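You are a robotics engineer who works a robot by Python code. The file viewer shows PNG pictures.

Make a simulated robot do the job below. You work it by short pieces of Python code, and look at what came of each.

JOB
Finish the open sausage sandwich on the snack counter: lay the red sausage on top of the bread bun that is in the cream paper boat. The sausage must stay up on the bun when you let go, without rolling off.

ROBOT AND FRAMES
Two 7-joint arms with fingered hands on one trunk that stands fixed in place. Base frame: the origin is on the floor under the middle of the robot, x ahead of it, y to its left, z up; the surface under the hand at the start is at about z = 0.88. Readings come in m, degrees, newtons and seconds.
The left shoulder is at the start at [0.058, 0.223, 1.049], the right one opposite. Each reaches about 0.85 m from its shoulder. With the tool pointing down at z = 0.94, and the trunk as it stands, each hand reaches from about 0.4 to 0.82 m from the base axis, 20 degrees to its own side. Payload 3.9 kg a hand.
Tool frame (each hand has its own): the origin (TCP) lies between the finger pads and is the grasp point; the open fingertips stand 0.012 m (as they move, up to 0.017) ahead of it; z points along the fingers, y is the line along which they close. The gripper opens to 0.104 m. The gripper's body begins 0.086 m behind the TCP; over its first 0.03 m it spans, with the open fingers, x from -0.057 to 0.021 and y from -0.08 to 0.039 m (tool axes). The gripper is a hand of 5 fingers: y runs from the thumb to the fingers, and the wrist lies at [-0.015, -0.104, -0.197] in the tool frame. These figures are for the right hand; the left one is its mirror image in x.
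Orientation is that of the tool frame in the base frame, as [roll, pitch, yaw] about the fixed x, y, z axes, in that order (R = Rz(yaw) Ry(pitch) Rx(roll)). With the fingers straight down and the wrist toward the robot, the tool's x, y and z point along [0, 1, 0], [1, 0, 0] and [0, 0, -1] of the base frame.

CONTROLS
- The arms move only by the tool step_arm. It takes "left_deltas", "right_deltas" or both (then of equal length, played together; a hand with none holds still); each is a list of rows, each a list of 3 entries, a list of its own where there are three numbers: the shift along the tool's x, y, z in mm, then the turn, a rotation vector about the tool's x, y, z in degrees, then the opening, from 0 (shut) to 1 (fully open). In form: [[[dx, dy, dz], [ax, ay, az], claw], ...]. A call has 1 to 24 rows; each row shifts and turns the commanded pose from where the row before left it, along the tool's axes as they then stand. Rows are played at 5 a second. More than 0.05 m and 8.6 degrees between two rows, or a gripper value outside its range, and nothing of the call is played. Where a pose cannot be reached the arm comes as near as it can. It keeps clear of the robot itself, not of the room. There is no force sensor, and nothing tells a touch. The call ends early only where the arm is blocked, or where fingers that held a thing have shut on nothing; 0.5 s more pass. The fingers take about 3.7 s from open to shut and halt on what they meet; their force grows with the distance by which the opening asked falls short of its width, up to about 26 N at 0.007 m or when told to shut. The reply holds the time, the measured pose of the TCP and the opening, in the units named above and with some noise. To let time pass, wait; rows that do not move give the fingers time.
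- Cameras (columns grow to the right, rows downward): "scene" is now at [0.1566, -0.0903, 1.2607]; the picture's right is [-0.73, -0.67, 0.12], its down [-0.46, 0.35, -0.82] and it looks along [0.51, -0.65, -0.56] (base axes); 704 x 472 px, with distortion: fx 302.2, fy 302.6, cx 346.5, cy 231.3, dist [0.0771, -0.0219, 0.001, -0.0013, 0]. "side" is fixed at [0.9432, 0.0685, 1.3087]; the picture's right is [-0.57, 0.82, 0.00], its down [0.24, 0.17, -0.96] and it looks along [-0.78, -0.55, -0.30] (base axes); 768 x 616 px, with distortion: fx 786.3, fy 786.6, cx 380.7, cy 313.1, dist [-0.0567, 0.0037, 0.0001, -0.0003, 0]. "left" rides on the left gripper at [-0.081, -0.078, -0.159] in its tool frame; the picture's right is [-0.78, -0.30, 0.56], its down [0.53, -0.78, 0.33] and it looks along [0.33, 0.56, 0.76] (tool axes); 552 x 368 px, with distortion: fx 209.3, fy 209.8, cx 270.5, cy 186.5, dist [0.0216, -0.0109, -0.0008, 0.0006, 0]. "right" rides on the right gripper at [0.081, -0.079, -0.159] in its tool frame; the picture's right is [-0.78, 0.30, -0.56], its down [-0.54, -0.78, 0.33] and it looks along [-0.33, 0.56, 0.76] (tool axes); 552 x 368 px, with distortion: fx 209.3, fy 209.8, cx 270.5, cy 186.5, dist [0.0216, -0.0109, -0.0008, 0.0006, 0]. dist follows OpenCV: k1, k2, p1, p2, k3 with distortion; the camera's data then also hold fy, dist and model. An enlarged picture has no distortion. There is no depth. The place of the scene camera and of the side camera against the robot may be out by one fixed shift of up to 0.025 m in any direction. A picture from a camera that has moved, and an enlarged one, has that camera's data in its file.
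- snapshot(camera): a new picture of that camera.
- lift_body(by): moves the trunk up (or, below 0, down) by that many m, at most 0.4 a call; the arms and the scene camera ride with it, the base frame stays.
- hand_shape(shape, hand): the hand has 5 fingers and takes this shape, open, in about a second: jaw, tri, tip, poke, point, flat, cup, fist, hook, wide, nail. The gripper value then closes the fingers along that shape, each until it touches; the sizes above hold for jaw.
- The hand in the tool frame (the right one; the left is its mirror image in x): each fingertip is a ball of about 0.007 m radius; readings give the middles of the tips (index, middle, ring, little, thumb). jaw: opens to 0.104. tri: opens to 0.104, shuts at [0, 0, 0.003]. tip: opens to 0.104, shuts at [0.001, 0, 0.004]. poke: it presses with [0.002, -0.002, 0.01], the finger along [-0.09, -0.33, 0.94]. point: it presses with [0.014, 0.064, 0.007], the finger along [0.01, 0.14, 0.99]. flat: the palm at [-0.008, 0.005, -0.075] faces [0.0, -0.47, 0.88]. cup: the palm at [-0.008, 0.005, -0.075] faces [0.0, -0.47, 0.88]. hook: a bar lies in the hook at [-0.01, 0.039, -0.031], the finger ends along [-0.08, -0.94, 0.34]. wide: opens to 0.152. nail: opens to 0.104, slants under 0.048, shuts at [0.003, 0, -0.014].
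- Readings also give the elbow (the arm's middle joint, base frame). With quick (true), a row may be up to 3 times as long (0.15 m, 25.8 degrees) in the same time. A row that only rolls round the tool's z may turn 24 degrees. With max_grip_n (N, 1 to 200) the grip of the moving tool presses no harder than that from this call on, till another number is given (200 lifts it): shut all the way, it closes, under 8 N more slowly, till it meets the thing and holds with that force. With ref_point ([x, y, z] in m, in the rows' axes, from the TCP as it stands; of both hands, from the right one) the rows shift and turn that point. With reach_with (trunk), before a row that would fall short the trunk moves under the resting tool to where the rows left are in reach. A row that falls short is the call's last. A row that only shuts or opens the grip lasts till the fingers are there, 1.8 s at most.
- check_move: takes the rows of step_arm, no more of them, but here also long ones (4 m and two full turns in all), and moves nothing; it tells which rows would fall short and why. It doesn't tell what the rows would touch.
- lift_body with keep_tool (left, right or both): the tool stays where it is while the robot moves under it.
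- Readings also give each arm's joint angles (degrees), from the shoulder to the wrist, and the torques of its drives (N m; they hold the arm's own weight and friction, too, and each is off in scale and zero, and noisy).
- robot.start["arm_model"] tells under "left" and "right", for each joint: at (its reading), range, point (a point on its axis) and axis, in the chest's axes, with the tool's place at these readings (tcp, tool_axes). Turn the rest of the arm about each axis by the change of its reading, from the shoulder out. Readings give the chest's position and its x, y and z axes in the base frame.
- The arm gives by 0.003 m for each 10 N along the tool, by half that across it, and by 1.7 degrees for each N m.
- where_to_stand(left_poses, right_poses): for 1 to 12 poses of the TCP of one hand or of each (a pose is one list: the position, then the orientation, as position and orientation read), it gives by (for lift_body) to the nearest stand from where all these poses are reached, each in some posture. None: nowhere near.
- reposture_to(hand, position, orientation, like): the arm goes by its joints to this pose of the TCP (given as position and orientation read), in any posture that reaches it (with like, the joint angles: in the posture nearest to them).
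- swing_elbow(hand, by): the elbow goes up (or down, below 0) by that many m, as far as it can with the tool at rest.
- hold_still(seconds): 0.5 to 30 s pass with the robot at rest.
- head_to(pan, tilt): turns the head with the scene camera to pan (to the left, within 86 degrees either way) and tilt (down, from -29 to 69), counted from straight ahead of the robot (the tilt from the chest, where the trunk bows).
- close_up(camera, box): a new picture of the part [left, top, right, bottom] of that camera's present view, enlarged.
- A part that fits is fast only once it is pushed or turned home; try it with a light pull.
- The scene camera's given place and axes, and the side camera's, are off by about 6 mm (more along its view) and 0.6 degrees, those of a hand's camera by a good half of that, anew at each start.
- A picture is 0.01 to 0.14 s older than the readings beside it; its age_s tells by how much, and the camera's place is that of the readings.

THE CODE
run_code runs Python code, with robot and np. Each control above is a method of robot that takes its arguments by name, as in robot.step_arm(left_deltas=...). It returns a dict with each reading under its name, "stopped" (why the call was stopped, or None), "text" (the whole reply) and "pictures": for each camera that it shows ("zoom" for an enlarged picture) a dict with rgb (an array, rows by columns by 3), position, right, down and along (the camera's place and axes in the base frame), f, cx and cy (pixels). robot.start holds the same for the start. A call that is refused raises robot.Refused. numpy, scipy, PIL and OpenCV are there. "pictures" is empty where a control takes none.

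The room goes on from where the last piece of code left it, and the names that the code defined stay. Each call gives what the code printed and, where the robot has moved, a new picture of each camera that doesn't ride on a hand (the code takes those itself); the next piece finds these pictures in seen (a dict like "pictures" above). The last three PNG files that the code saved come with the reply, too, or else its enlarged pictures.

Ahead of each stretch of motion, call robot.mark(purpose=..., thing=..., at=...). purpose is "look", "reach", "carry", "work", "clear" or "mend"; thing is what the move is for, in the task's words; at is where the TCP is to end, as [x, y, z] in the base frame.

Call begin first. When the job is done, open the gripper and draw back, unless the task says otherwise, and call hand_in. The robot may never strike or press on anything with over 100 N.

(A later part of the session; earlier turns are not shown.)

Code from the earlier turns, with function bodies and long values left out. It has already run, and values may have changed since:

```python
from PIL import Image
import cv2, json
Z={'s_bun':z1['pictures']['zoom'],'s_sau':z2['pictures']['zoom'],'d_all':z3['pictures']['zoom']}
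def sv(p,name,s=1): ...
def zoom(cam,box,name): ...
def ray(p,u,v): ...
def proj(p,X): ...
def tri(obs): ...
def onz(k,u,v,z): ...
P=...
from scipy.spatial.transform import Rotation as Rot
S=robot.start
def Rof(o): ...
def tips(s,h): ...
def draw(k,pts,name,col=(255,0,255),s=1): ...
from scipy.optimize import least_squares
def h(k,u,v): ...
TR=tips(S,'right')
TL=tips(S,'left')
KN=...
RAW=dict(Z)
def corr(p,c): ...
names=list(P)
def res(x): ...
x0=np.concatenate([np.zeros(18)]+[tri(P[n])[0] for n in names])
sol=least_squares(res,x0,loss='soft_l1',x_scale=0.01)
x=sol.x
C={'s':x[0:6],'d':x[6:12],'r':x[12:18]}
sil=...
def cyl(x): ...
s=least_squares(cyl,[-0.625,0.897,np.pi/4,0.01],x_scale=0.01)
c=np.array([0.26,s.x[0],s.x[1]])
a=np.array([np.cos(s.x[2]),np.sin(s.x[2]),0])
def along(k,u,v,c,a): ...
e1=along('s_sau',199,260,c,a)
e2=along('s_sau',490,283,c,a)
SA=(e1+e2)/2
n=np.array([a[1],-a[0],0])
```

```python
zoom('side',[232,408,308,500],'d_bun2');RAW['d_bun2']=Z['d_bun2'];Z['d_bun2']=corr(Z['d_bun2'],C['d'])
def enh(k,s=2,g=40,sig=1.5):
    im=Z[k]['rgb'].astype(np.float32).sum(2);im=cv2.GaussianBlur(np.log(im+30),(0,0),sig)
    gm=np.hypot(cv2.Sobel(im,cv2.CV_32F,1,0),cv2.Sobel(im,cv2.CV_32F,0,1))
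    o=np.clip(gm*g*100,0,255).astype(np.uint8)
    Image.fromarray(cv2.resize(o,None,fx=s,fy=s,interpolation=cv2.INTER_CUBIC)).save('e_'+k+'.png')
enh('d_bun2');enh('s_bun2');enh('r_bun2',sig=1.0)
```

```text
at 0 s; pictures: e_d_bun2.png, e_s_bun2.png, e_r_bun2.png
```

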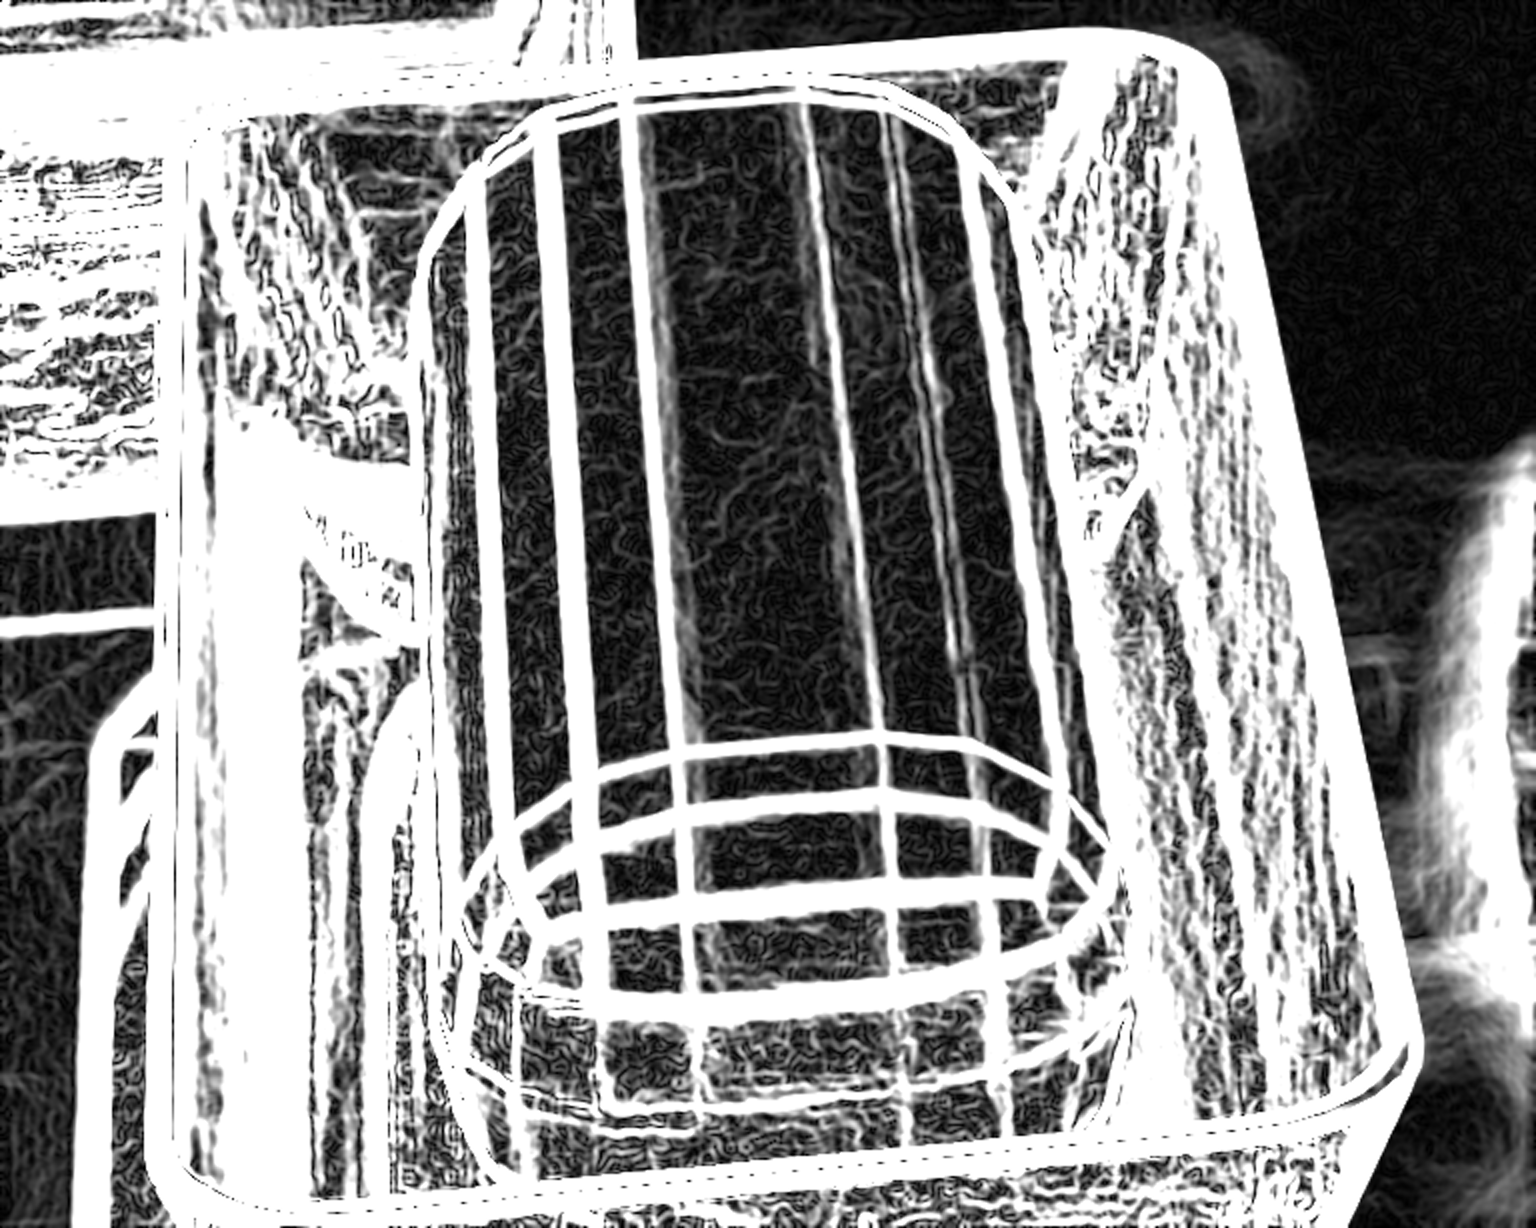

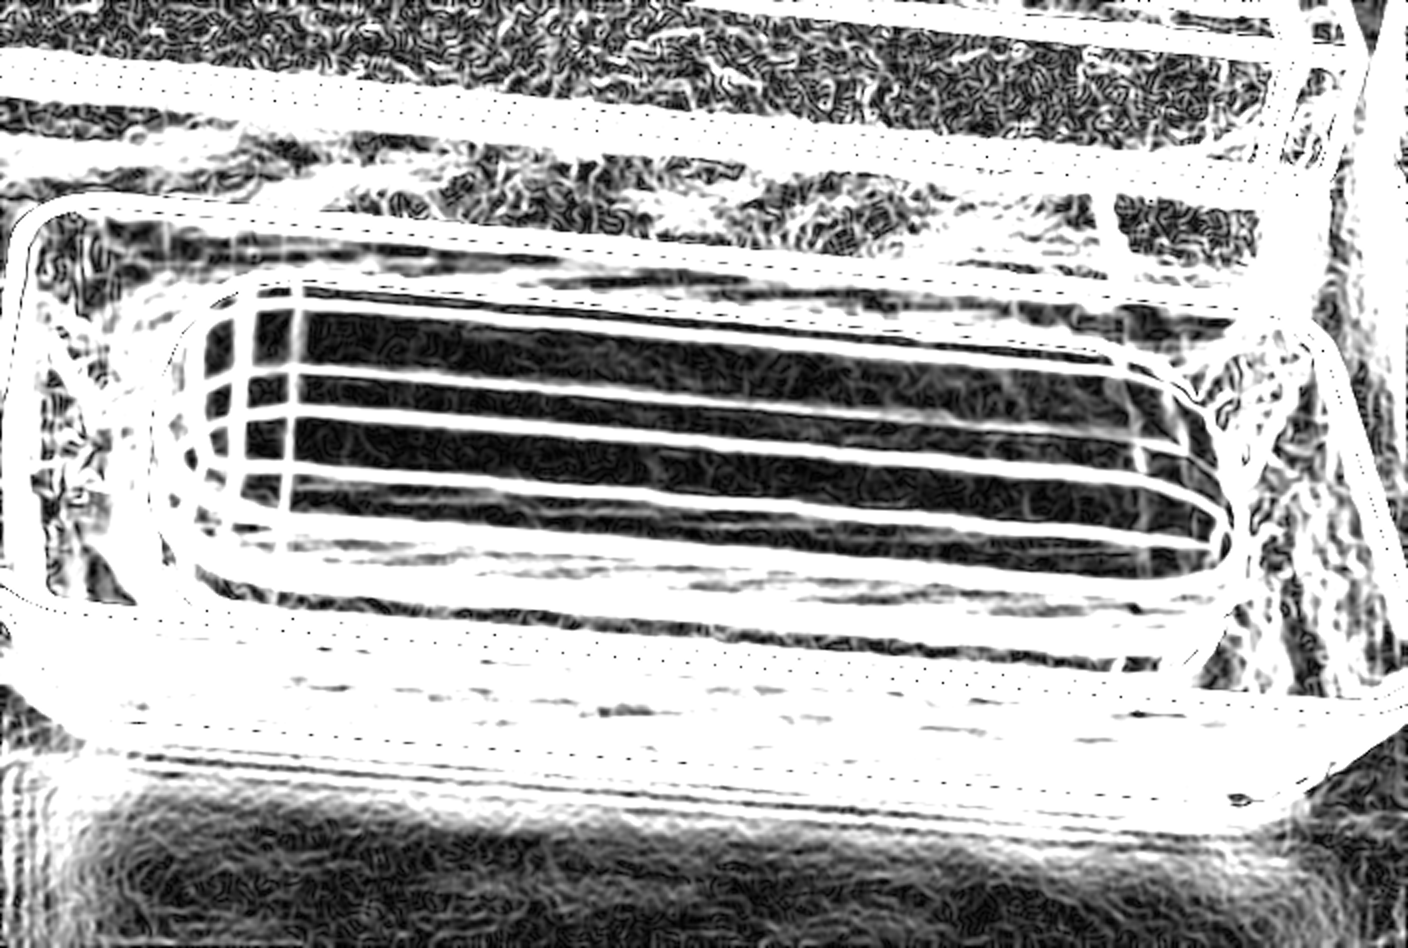

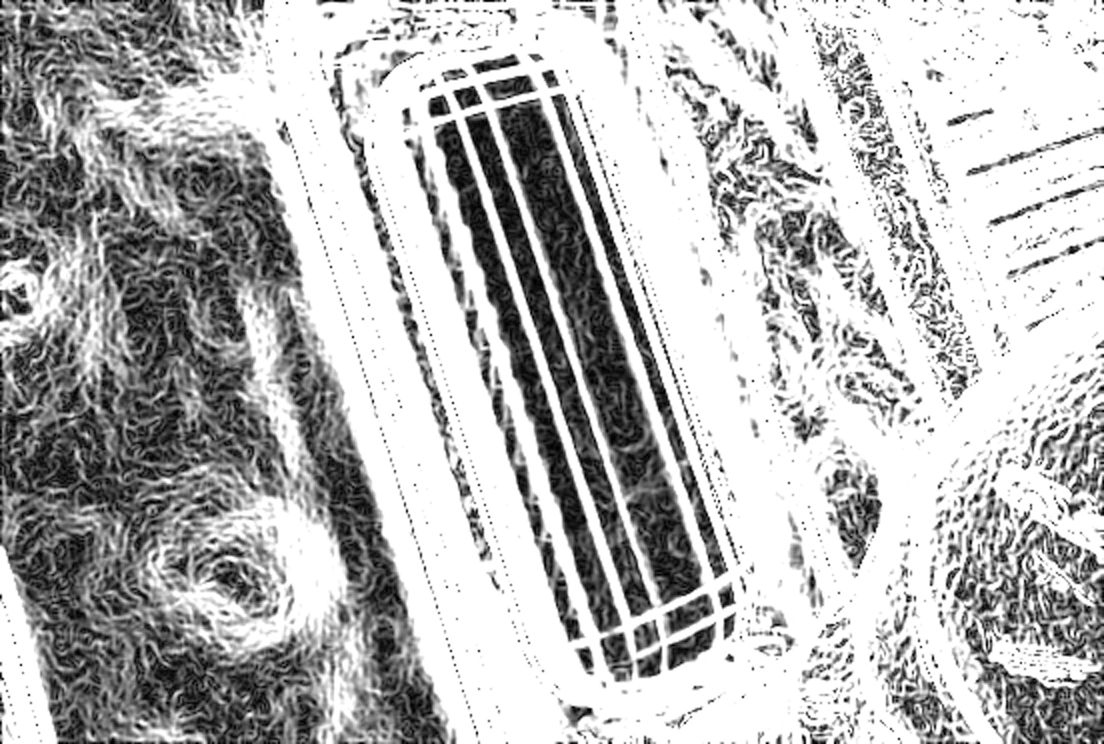

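```python
P.update({'fLF':[h('d_bun2',679,752),h('s_bun2',298,308),h('r_bun2',545,95)],
'fLN':[h('d_bun2',879,737),h('s_bun2',295,369),h('r_bun2',489,108)],
'fRF':[h('d_bun2',627,103),h('s_bun2',1122,372),h('r_bun2',711,587)],
'fRN':[h('d_bun2',803,93),h('s_bun2',1135,439),h('r_bun2',659,611)]})
names=list(P)
for k in Z: RAW.setdefault(k,Z[k])
x0=np.concatenate([x[:18]]+[tri(P[n])[0] for n in names])
def res2(x):
    r=list(res(x));X={n:x[18+3*i:21+3*i] for i,n in enumerate(names)}
    for g in (['b_LF','b_LN','b_RN','b_RF'],['t_LF','t_LN','t_RN','t_RF'],['bar1','bar10','bar19','bar22','bar27'],['dr1','dr3','dr4']):
        zs=np.array([X[n][2] for n in g]);r+=list((zs-zs.mean())/0.001)
    return np.array(r)
sol=least_squares(res2,x0,loss='soft_l1',x_scale=0.01)
x=sol.x;C={'s':x[0:6],'d':x[6:12],'r':x[12:18]};print(C)
for k in RAW:
    if k[0] in C: Z[k]=corr(RAW[k],C[k[0]])
F={n:tri(P[n]) for n in ['fLF','fLN','fRF','fRN']};print(F)
BU=np.mean([F[n][0] for n in F],0);ba=(F['fLF'][0]+F['fLN'][0]-F['fRF'][0]-F['fRN'][0])/2
print(BU,ba,np.linalg.norm(ba),np.degrees(np.arctan2(ba[1],ba[0])),np.linalg.norm(F['fLF'][0]-F['fLN'][0]))
s=least_squares(cyl,[-0.625,0.897,np.pi/4,0.01],x_scale=0.01);print(s.x,np.degrees(s.x[2]),s.fun)
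c=np.array([0.26,s.x[0],s.x[1]]);a=np.array([np.cos(s.x[2]),np.sin(s.x[2]),0])
e1=along('s_sau',199,260,c,a);e2=along('s_sau',490,283,c,a);SA=(e1+e2)/2;print('SA',SA)
for n_ in ['t_LF','t_LN','t_RN','t_RF','dr2','b_LF','b_RN']: print(n_,tri(P[n_]))
print(robot.where_to_stand(right_poses=[[*SA,180,0,45],[*(BU+[0,0,0.012]),180,0,45],[*(SA+[0,0,0.1]),180,0,45],[*(BU+[0,0,0.1]),180,0,45]])['text'])
```

```text
{'s': array([ 0.0062,  0.0177, -0.0035,  0.0087,  0.0003, -0.0115]), 'd': array([ 0.0097,  0.0123,  0.0113, -0.0035,  0.0066,  0.0027]), 'r': array([-0.0002, -0.0054,  0.0011,  0.0006,  0.002 , -0.0003])}
{'fLF': (array([ 0.4332, -0.4096,  0.9247]), [0.4, 0.3, 0.3]), 'fLN': (array([ 0.4231, -0.3994,  0.9249]), [0.1, 0.2, 0.2]), 'fRF': (array([ 0.3537, -0.4887,  0.9257]), [0.3, 0.1, 0.4]), 'fRN': (array([ 0.344 , -0.4784,  0.9257]), [0.1, 0.1, 0.2])}
[ 0.3885 -0.444   0.9253] [ 0.0793  0.0791 -0.0009] 0.11197411531242389 44.90954257671465 0.014355835050598793
[-0.6285  0.8976  0.7835  0.011 ] 44.89051883392619 [ 0.5184  0.2057  0.3774  0.2225 -0.1189 -0.486  -0.2291 -0.6741  0.1376
  0.0467]
SA [ 0.2551 -0.6333  0.8976]
t_LF (array([ 0.4012, -0.6454,  0.9117]), [1.2, 1.2])
t_LN (array([ 0.3015, -0.5436,  0.9126]), [0.7, 0.7, 1.3])
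t_RN (array([ 0.1684, -0.6747,  0.9128]), [0.5, 0.5])
t_RF (array([ 0.2678, -0.78  ,  0.9111]), [0.1, 0.1])
dr2 (array([ 0.6922, -0.3046,  0.8832]), [0.6, 0.6])
b_LF (array([ 0.484 , -0.4106,  0.9107]), [2.3, 1.4, 1.1])
b_RN (array([ 0.295 , -0.4771,  0.9127]), [1.2, 1.2])
by: 0.0
at 0 s; pictures: scene, side
```

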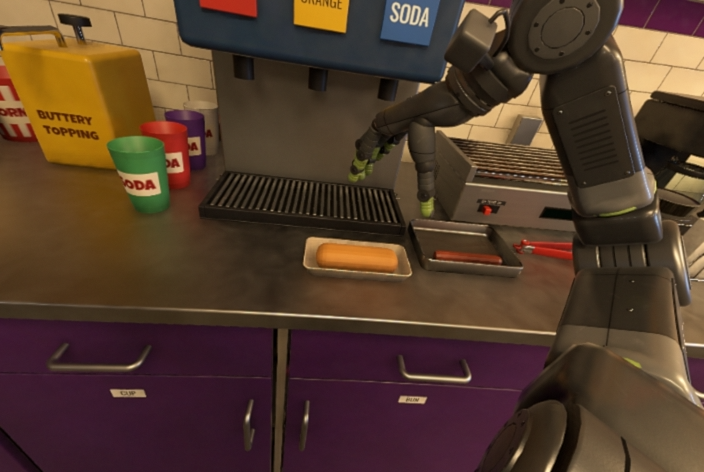

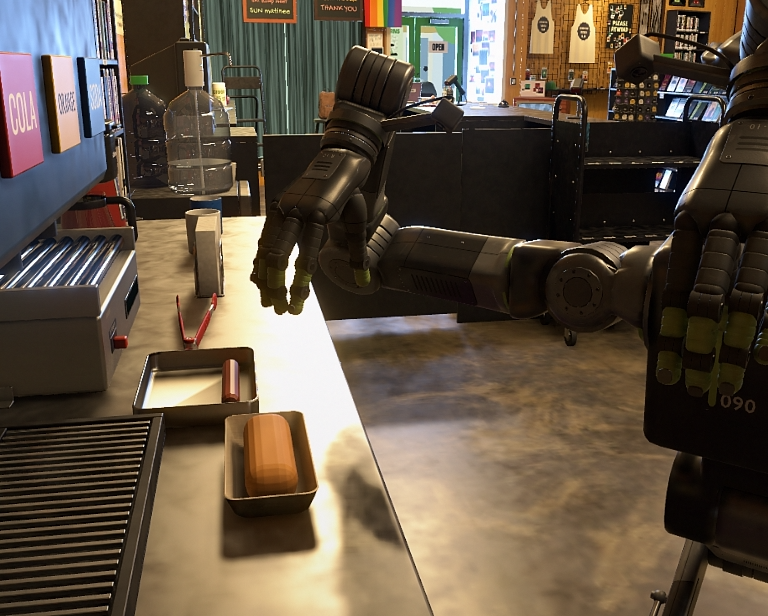

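```python
from scipy.spatial.transform import Slerp
cmd={'p':np.array(S['right_position']),'R':Rof(S['right_orientation']),'g':1.0}
def mkrows(poses):
    p,R=cmd['p'],cmd['R'];rows=[]
    for q,Q,g in poses:
        rows.append([(R.T@(q-p)*1000).tolist(),Rot.from_matrix(R.T@Q).as_rotvec(degrees=True).tolist(),float(g)]);p,R=q,Q
    return rows
def path(ctrl,R1,g1,N,ease=True):
    from math import comb
    pts=[cmd['p']]+[np.array(c,float) for c in ctrl];m=len(pts)-1
    sl=Slerp([0,1],Rot.from_matrix([cmd['R'],R1]));out=[]
    for i in range(1,N+1):
        t=i/N;s=(0.6*(3*t*t-2*t**3)+0.4*t) if ease else t;s=min(s,1)
        out.append((sum(comb(m,k)*s**k*(1-s)**(m-k)*pts[k] for k in range(m+1)),sl(s).as_matrix(),cmd['g']+(g1-cmd['g'])*t))
    return out
def go(poses,**kw):
    global last
    last=robot.step_arm(right_deltas=mkrows(poses),**kw)
    cmd['p'],cmd['R'],cmd['g']=poses[-1]
    print('stopped',last['stopped'],'cmd',cmd['p'])
    for k in last:
        if k.startswith('right_') or k in('time','chest position'): print(k,last[k])
    return last
RG=Rof([180,0,45]);nn=np.array([1,-1,0])/2**.5;aa=np.array([1,1,0])/2**.5;up=np.array([0,0,1.])
HOV=SA+nn*0.002+up*0.06
pl=path([HOV+up*0.10,HOV],RG,0.33,14)
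print(robot.check_move(right_deltas=mkrows(pl+[(SA,RG,0.33),(SA+up*0.08,RG,0.33),(BU+up*0.05,RG,.33),(BU+up*0.012,RG,.33)]))['text'])
```

```text
every row is in reach
right fingertips at the last pose, as now bent (base frame): [[0.434, -0.48, 0.936], [0.422, -0.493, 0.935], [0.41, -0.505, 0.939], [0.398, -0.514, 0.958], [0.347, -0.402, 0.936]]
at 0 s; pictures: scene, side
```

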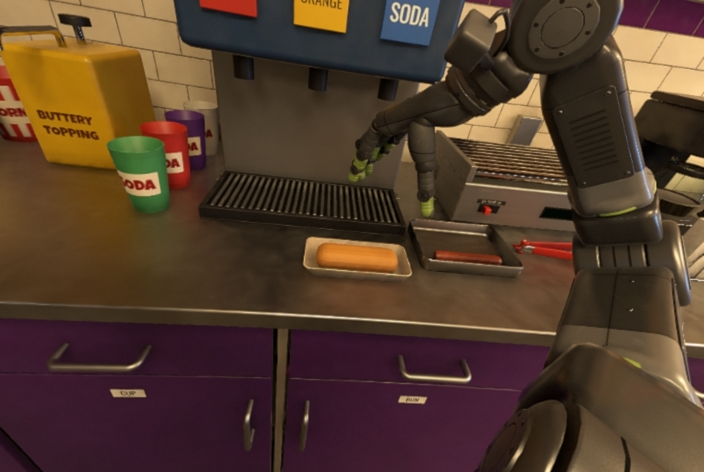

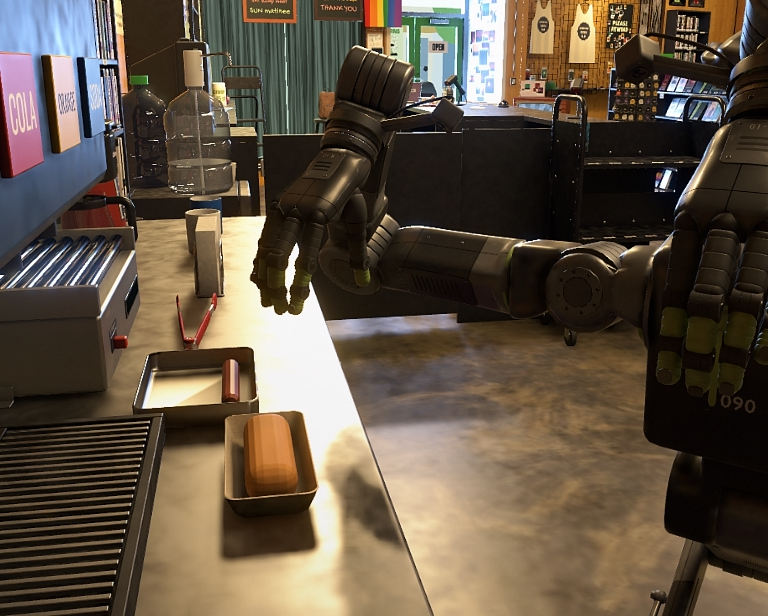

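```python
robot.mark(purpose='reach',thing='red sausage',at=SA.round(4).tolist())
r=robot.hand_shape(shape='tri',hand='right');print(r['right_fingertips'],r['right_position'])
go(pl)
def zc(cam,box,name,s=1):
    zoom(cam,box,name);RAW[name]=Z[name];Z[name]=corr(Z[name],C[name[0]]);sv(Z[name],name,s)
zc('side',[170,280,300,420],'d_h1');draw('d_h1',np.vstack([tips(last,'right'),SA]),'d_h1')
zc('right',[180,150,380,350],'r_h1');draw('r_h1',np.vstack([tips(last,'right'),SA,e1,e2]),'r_h1',s=2)
zc('scene',[410,180,540,290],'s_h1');draw('s_h1',np.vstack([tips(last,'right'),SA,e1,e2]),'s_h1')
```

```text
[[0.0079, 0.0581, 0.0027], [-0.009, 0.0593, 0.0035], [-0.0248, -0.0068, -0.0499], [-0.0366, -0.0101, -0.0549], [0.0004, -0.059, 0.0019]] [0.3316, -0.4053, 1.0777]
stopped None cmd [ 0.2566 -0.6347  0.9576]
time 4.9
right_position [0.2559, -0.6344, 0.9597]
right_orientation [180.0, 0.0, 45.2]
right_width 0.0336
right_shape tri
right_fingertips [[0.0081, 0.0248, 0.0042], [-0.0088, 0.025, 0.0039], [-0.0261, -0.007, -0.0559], [-0.0354, -0.008, -0.0619], [-0.0003, -0.0253, 0.0028]]
right_joint angles [-34.9, 61.1, 89.7, 113.3, 62.4, -102.7, 25.8]
right_joint torques [-0.83, 8.32, 3.6, 2.48, -0.12, 0.55, 0.07]
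right_elbow [-0.0409, -0.5165, 0.9487]
chest position [0.0194, -0.0034, 1.055]
at 5 s; pictures: scene, side, d_h1.png, r_h1.png, s_h1.png
```

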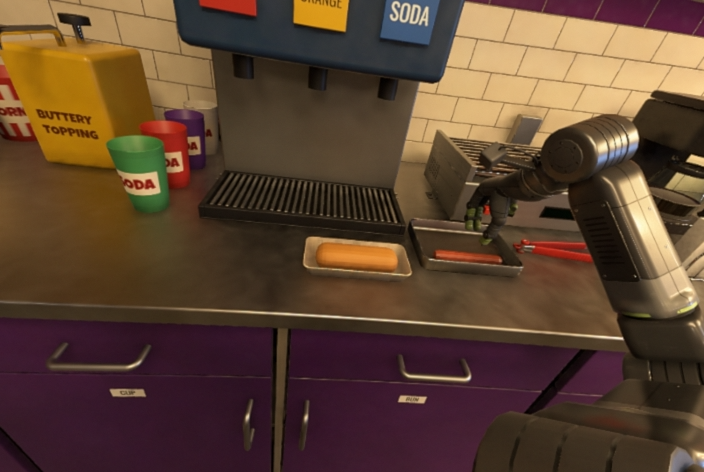

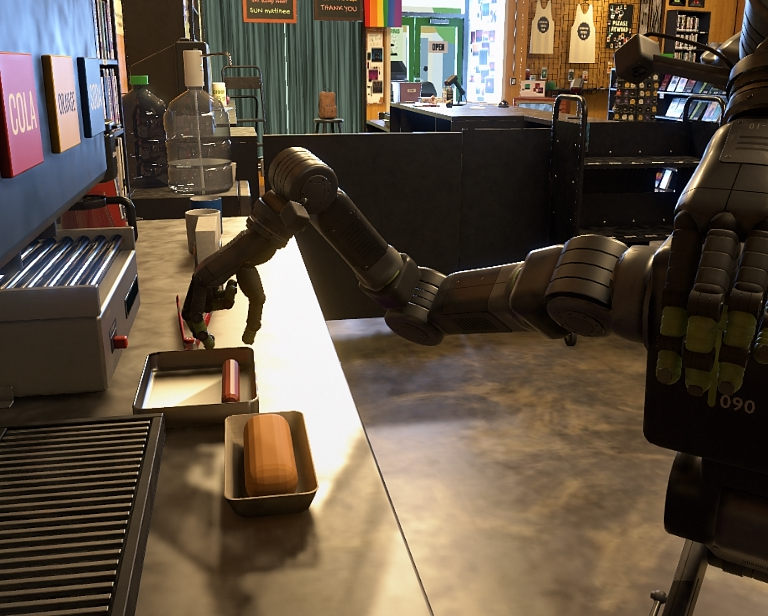

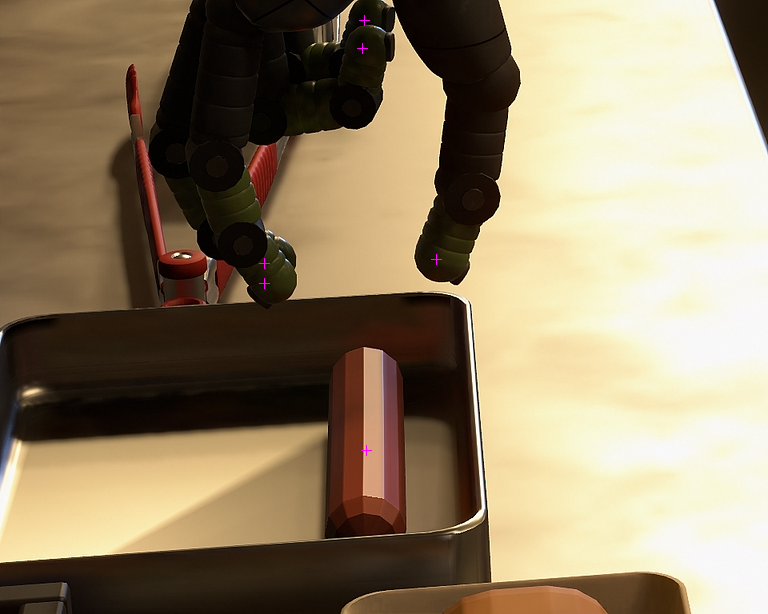

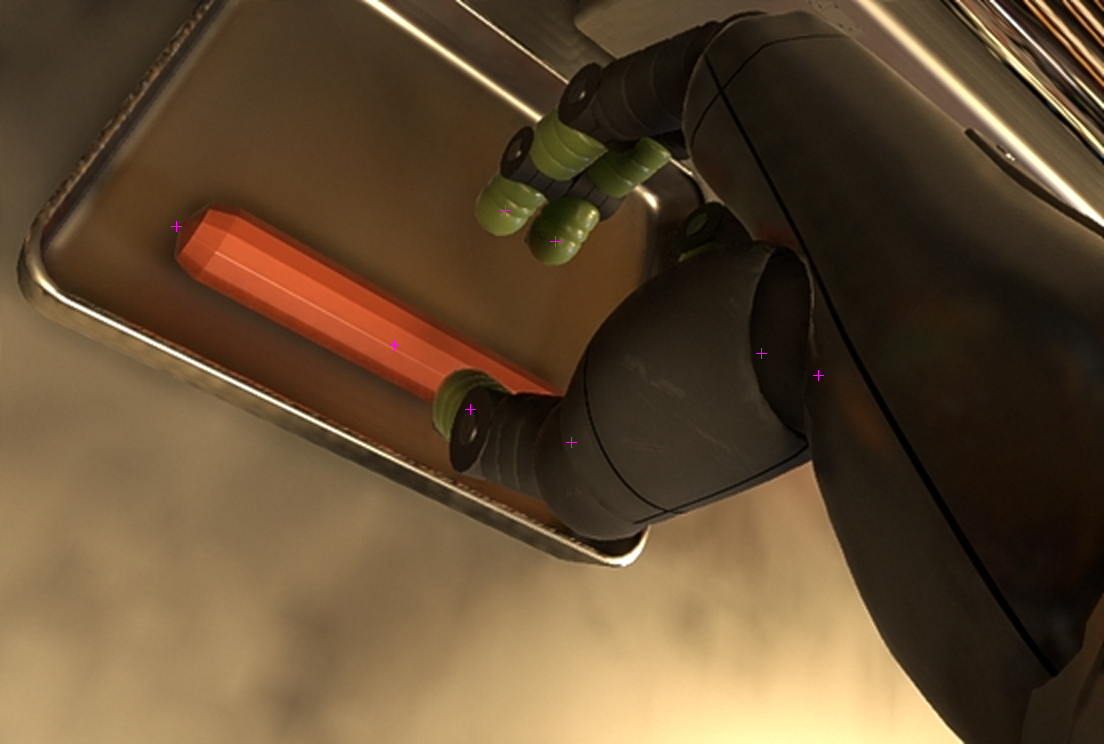

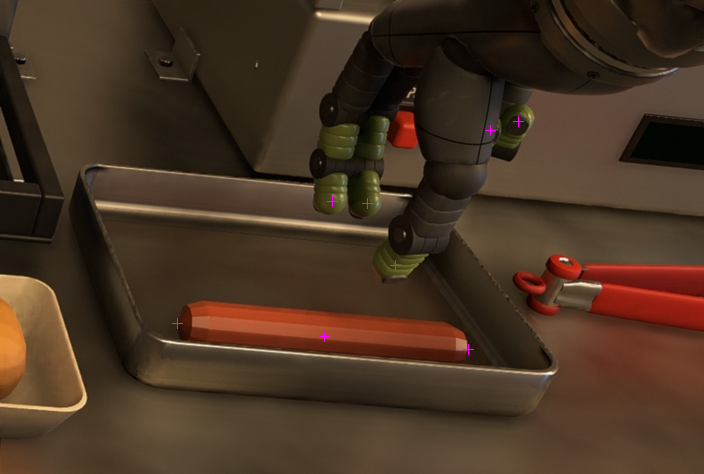

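```python
for i in range(4):
    r=robot.snapshot(camera='right');p=r['pictures']['right']
    print({k:r[k] for k in r if k not in('pictures','text')},p['position'],p['along'])
print(RAW['r_h1']['position'],RAW['r_h1']['along'],RAW['s_h1']['position'],RAW['s_h1']['along'])
zc('side',[185,305,275,420],'d_h2',2)
zc('right',[140,185,260,290],'r_h2',2)
zc('scene',[425,200,515,275],'s_h2',2)
```

```text
{'stopped': None, 'taken': ''} [ 0.258  -0.5213  1.1182] [ 0.1588 -0.6292 -0.7609]
{'stopped': None, 'taken': ''} [ 0.258  -0.5213  1.1182] [ 0.1588 -0.6292 -0.7609]
{'stopped': None, 'taken': ''} [ 0.258  -0.5213  1.1182] [ 0.1588 -0.6292 -0.7609]
{'stopped': None, 'taken': ''} [ 0.258  -0.5213  1.1182] [ 0.1588 -0.6292 -0.7609]
[ 0.258  -0.5213  1.1182] [ 0.1588 -0.6292 -0.7609] [ 0.1564 -0.0907  1.2599] [ 0.5084 -0.6528 -0.5615]
at 5 s; pictures: d_h2.png, r_h2.png, s_h2.png
```

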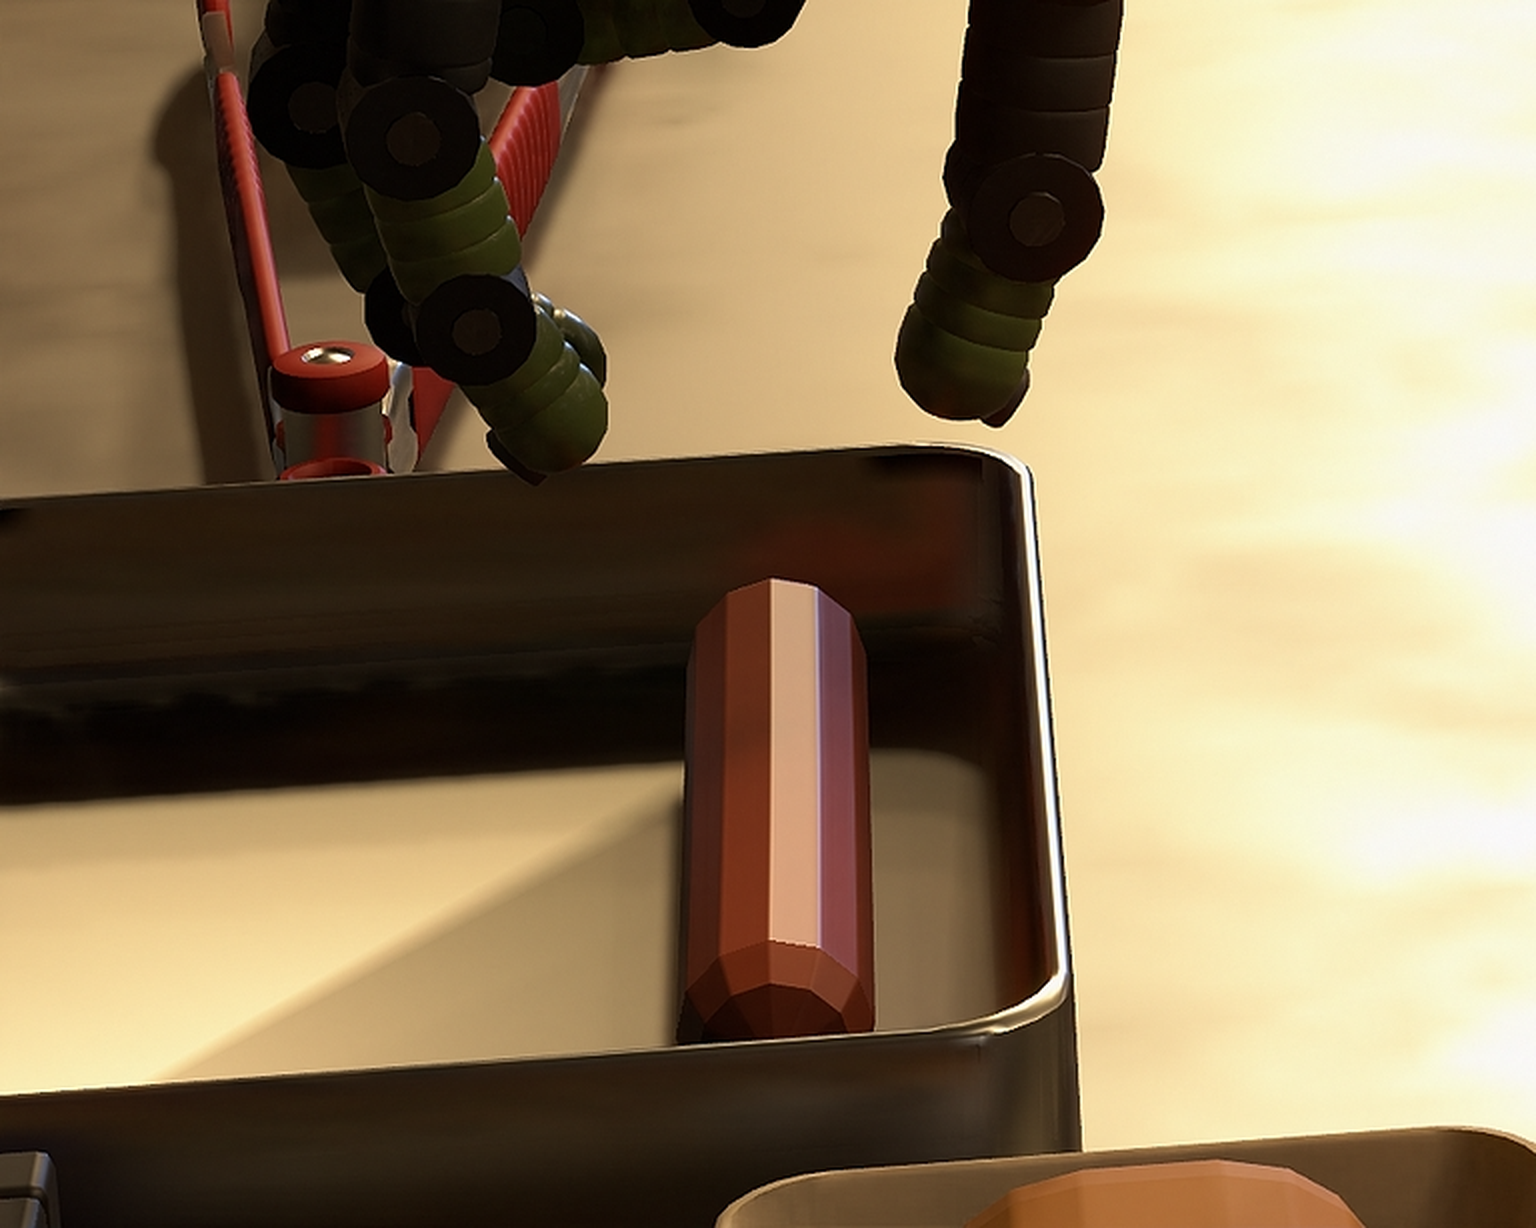

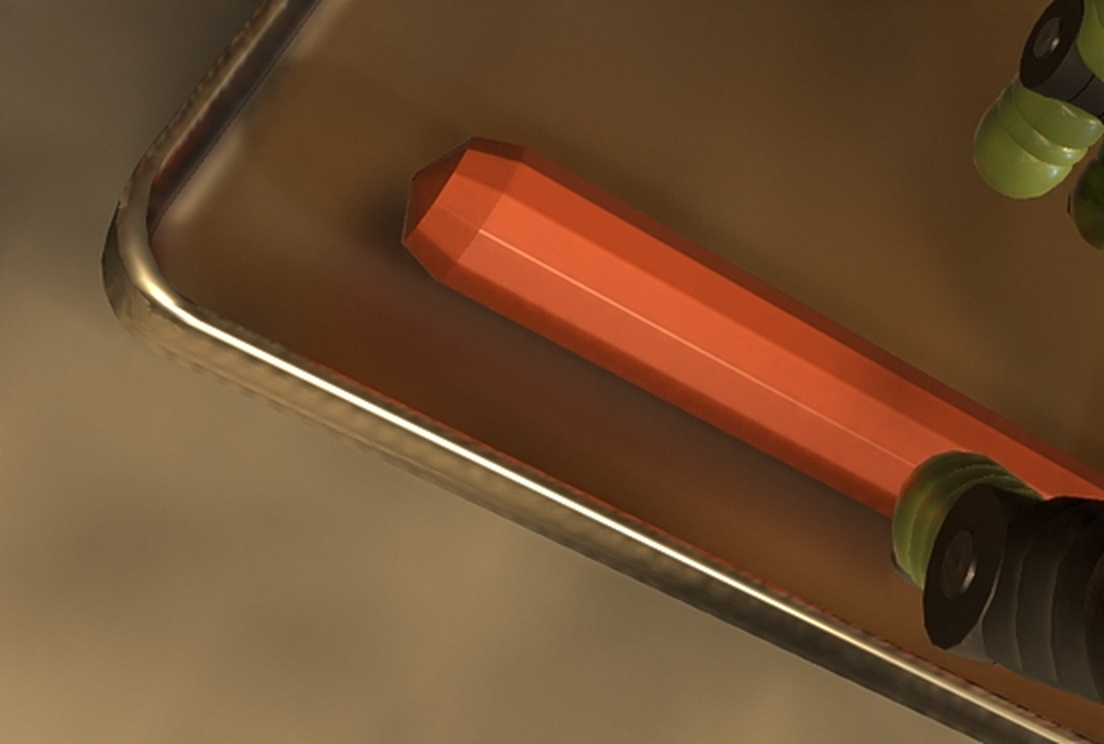

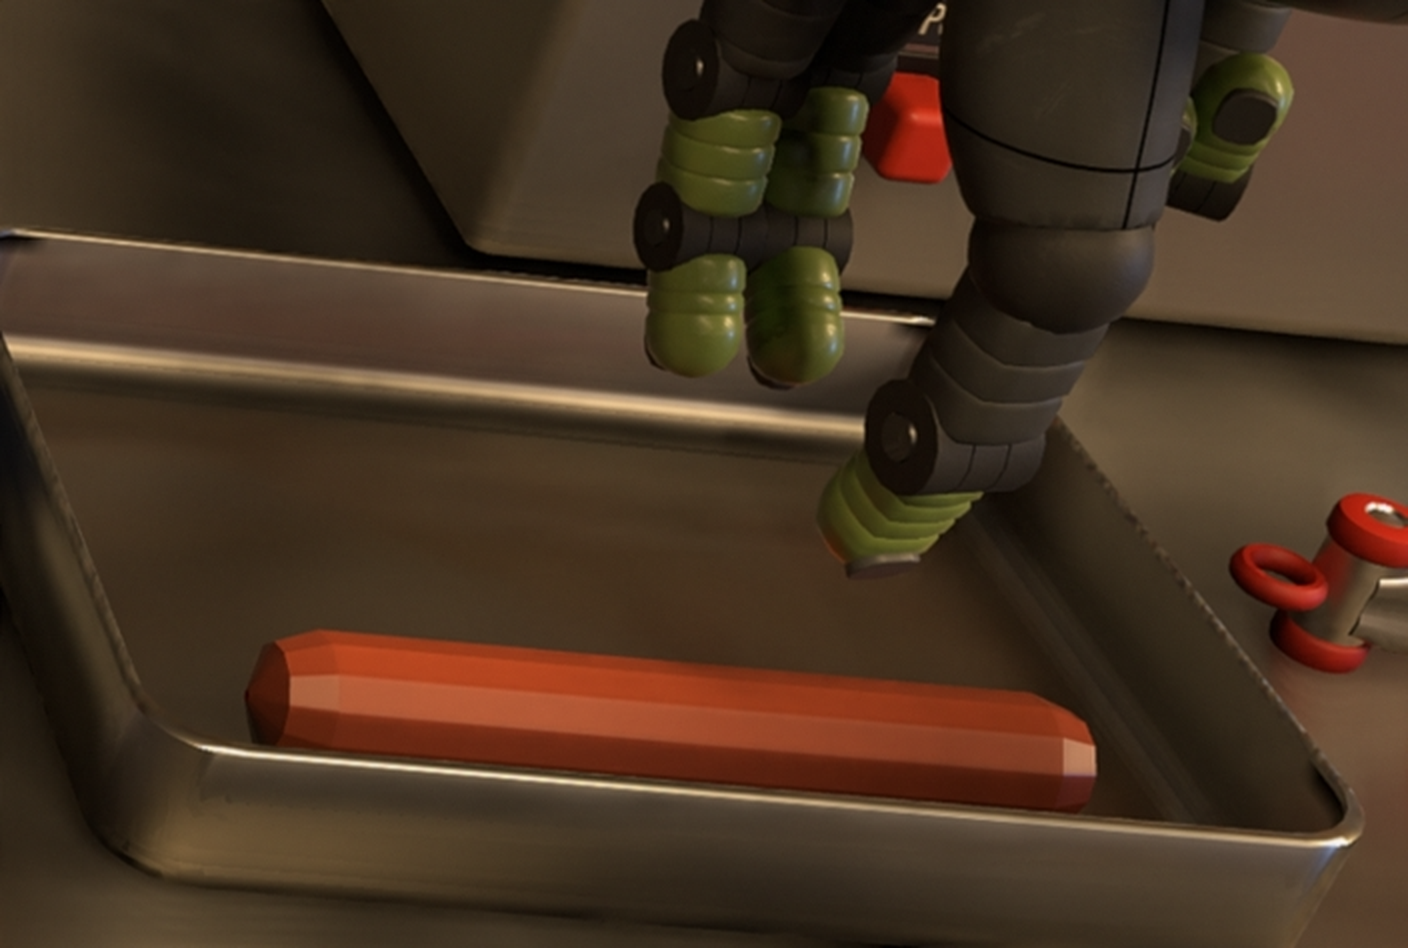

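```python
T1=tips(last,'right')
KN+=[(T1[4],h('d_h2',960,355)),(T1[0],h('d_h2',548,413)),(T1[0],h('s_h2',693,329)),(T1[1],h('s_h2',796,336)),(T1[0],h('r_h2',1020,153)),(T1[1],h('r_h1',554,238))]
P.update({'v1':[h('d_h2',821,946),h('s_h2',338,675),h('r_h2',480,231)],'v2':[h('d_h2',818,588),h('s_h2',1062,738)],
'thj1':[h('d_h2',1037,219),h('s_h2',898,437),h('r_h2',959,564)],
'dip1':[h('d_h2',476,331),h('s_h2',655,227),h('r_h2',1048,41)],
'pip1':[h('d_h2',413,138),h('s_h2',688,69),h('r_h1',578,95)]})
P.pop('tip',None)
names=list(P)
x0=np.concatenate([x[:18]]+[tri(P[n])[0] for n in names])
sol=least_squares(res2,x0,loss='soft_l1',x_scale=0.01)
x=sol.x;C={'s':x[0:6],'d':x[6:12],'r':x[12:18]};print(C)
for k in RAW:
    if k[0] in C: Z[k]=corr(RAW[k],C[k[0]])
B=np.stack([aa,nn,up])
def cf(X): return (B@X*1000).round(1)
for n_ in ['v1','v2','thj1','dip1','pip1','fLF','fLN','fRF','fRN','t_LN','t_RN','dr2']: t=tri(P[n_]);print(n_,cf(t[0]),t[1])
def ona(k,u,v,A):
    o,d=ray(Z[k],u,v);return o+d*(A-o@aa)/(d@aa)
print('thumb',cf(T1[4]),cf(ona(*h('d_h2',960,355),T1[4]@aa)));print('index',cf(T1[0]),cf(ona(*h('d_h2',548,413),T1[0]@aa)))
sil=[h('d_h2',686,680),h('d_h2',679,1000),h('d_h2',867,660),h('d_h2',874,990),h('r_h2',528,149),h('r_h2',1090,459),h('r_h2',440,281),h('r_h2',885,514),h('s_h2',325,630),h('s_h2',1028,692)]
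s=least_squares(cyl,[-0.625,0.897,np.pi/4,0.01],x_scale=0.01);print(s.x,np.degrees(s.x[2]),s.fun)
c=np.array([0.26,s.x[0],s.x[1]]);print(cf(c),cf(SA))
for o in [h('d_h2',1036,700),h('d_h2',1050,700),h('r_h2',480,462),h('s_h2',700,787)]: print(cf(onz(*o,0.912)))
print(sol.fun[-34-2*len(KN):-34].round(1))
```

```text
{'s': array([ 0.0051,  0.0177, -0.0043,  0.0081,  0.0029, -0.0105]), 'd': array([ 0.0118,  0.0118,  0.0115, -0.0046,  0.0031,  0.0028]), 'r': array([-0.0003, -0.0055,  0.0011, -0.0011,  0.0032,  0.0001])}
v1 [-208.2  624.2  905.9] [0.2, 0.3, 0.2]
v2 [-328.3  624.2  905.6] [0.1, 0.1]
thj1 [-258.5  594.5  977.2] [0.2, 0.1, 0.1]
dip1 [-250.2  660.7  970. ] [0.2, 0.1, 0.1]
pip1 [-248.4  666.2  994.9] [0.2, 0.2, 0.2]
fLF [ 16.3 596.6 923.9] [0.5, 0.4, 0.2]
fLN [ 16.5 582.2 924.2] [0.1, 0.1, 0.2]
fRF [-96.2 596.6 924.7] [0.5, 0.1, 0.5]
fRN [-95.9 582.4 924.7] [0.2, 0.2, 0.1]
t_LN [-172.6  598.7  911.2] [0.8, 0.5, 1.1]
t_RN [-361.5  597.9  910.6] [0.4, 0.4]
dr2 [274.  706.2 882.2] [0.7, 0.7]
thumb [-268.   604.2  956.9] [-268.   604.4  957.1]
index [-259.5  654.3  955.5] [-259.5  653.4  955.9]
[-0.6312  0.896   0.7883  0.0114] 45.16595211918979 [-0.154  -0.2154  0.5171  0.0727 -0.1291  0.9085 -0.3961 -0.1321 -0.1758
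 -0.2958]
[-262.5  630.2  896. ] [-267.4  628.2  897.6]
[-266.8  597.6  912. ]
[-266.4  595.8  912. ]
[-222.2  596.2  912. ]
[-254.1  595.4  912. ]
[ 0.8 -0.2 -1.   0.3 -0.6 -1.1 -1.2 -0.7  0.6  0.7 -0.5  0.   1.7 -0.4
  1.1 -1.7  1.1 -0.1 -0.2  0.7 -0.9 -0.4  0.2  0.1 -0.1  0.2  0.3  0.2
 -0.9 -0.3  0.3  0.4  0.4 -1.4  0.2  0.3 -0.9  0.5  0.1  0.6 -0.   0.7
  0.9 -0.7  0.   0.4]
at 5 s; pictures: none, as the robot has not moved
```

```python
def W(a_,n_,z_): return B.T@np.array([a_,n_,z_])/1000
SA=W(-268.3,629.9,896.2);BU=W(-39.8,589.4,924.4)
RT=Rot.from_rotvec(np.cross(up,nn)*np.radians(8)).as_matrix()@RG
print(B@RT)
G=SA+W(0,1.8,2.7)-RT[:,2]*0.0034
print(cf(G))
robot.mark(purpose='reach',thing='red sausage',at=G.round(4).tolist())
pl=path([G+up*0.028+nn*0.001],RT,0.265,4,ease=False)+[(G+up*d,RT,0.265) for d in (0.018,0.010,0.004,0.0)]
go(pl);print(cf(np.array(last['right_position'])),[cf(t) for t in tips(last,'right')[[0,1,4]]])
zc('side',[195,335,275,420],'d_g1')
zc('right',[170,160,340,330],'r_g1',2)
zc('scene',[425,215,515,280],'s_g1')
```

```text
[[ 1.      0.      0.    ]
 [-0.      0.9903 -0.1392]
 [ 0.     -0.1392 -0.9903]]
[-268.3  632.2  902.3]
stopped None cmd [ 0.2573 -0.6367  0.9023]
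time 7.0
right_position [0.2571, -0.6356, 0.9041]
right_orientation [-172.2, -0.3, 45.1]
right_width 0.0262
right_shape tri
right_fingertips [[0.0088, 0.0204, 0.0037], [-0.0089, 0.0216, 0.0036], [-0.0257, -0.0072, -0.0551], [-0.0379, -0.0087, -0.0618], [0.0001, -0.0211, 0.003]]
right_joint angles [-37.5, 59.6, 82.2, 109.6, 63.4, -98.8, 26.2]
right_joint torques [-0.89, 7.42, 3.6, 3.85, -0.13, 0.61, 0.14]
right_elbow [-0.0462, -0.5177, 0.9484]
chest position [0.0192, -0.0021, 1.0553]
[-267.6  631.2  904.1] [array([-258.8,  650.9,  897.7]), array([-276.5,  652.2,  897.6]), array([-267.6,  609.9,  904. ])]
at 7 s; pictures: scene, side, d_g1.png, r_g1.png, s_g1.png
```

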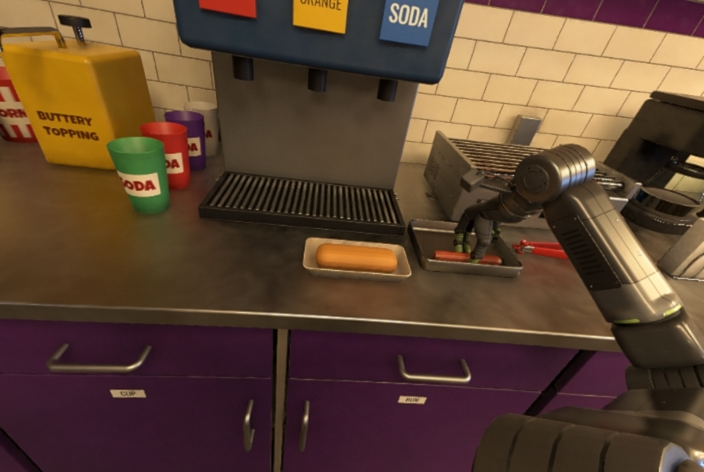

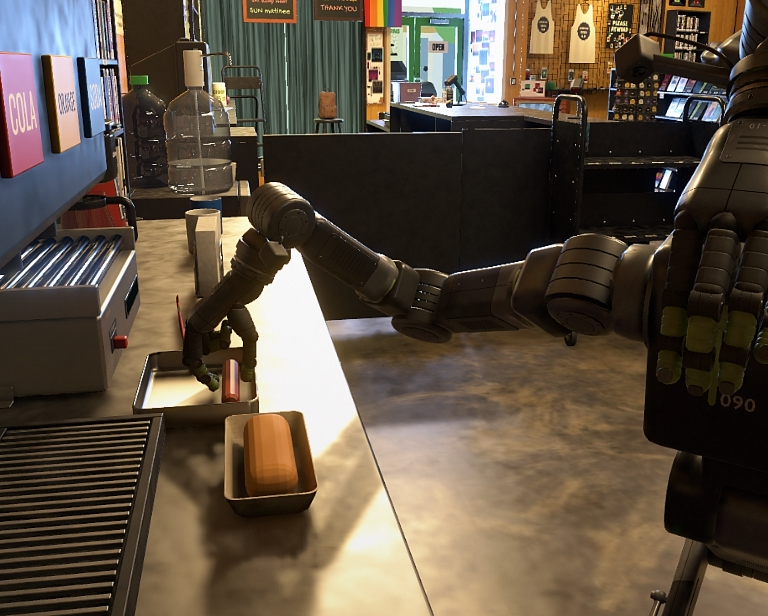

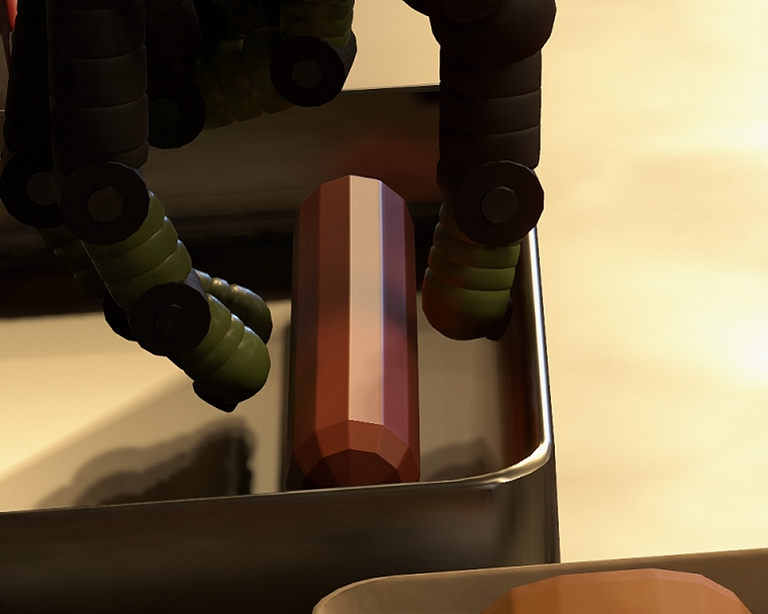

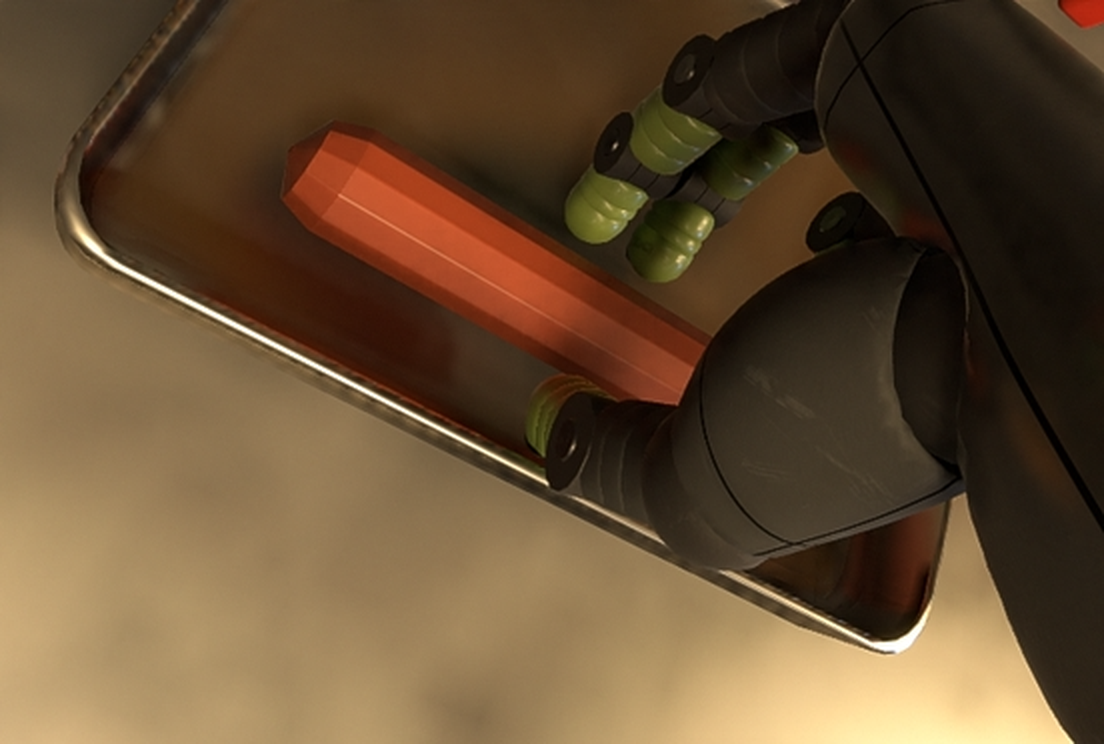

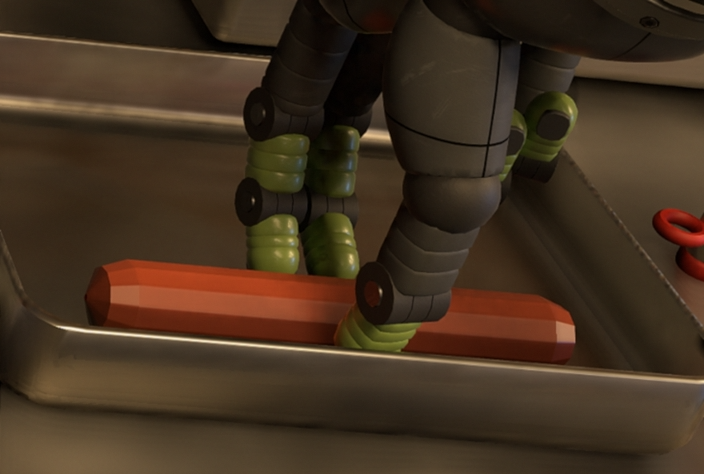

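```python
G2=cmd['p']-up*0.0024
go([(G2,RT,0.265),(G2,RT,0.265),(G2,RT,0.0),(G2,RT,0.0)],max_grip_n=5)
print(cf(np.array(last['right_position'])),[cf(t) for t in tips(last,'right')[[0,1,4]]])
zc('side',[195,335,275,420],'d_g2')
zc('right',[170,160,340,330],'r_g2',2)
zc('scene',[425,215,515,280],'s_g2')
```

```text
stopped None cmd [ 0.2573 -0.6367  0.8999]
time 10.0
right_position [0.2563, -0.6362, 0.9017]
right_orientation [-172.2, -0.3, 45.1]
right_width 0.0001
right_shape tri
right_fingertips [[0.0097, 0.0011, 0.0041], [-0.0089, 0.0044, 0.0043], [-0.0239, -0.0071, -0.0616], [-0.0361, -0.007, -0.0686], [-0.0012, -0.0149, 0.0042]]
right_joint angles [-37.5, 59.4, 81.9, 109.6, 63.3, -98.5, 26.2]
right_joint torques [-1.53, 7.82, 3.61, 3.26, -0.11, 0.36, 0.09]
right_elbow [-0.0488, -0.5167, 0.9487]
chest position [0.0192, -0.0019, 1.0553]
[-268.6  631.1  901.7] [array([-258.9,  631.6,  897.5]), array([-277.5,  634.9,  896.8]), array([-269.8,  615.8,  899.6])]
at 10 s; pictures: scene, side, d_g2.png, r_g2.png, s_g2.png
```

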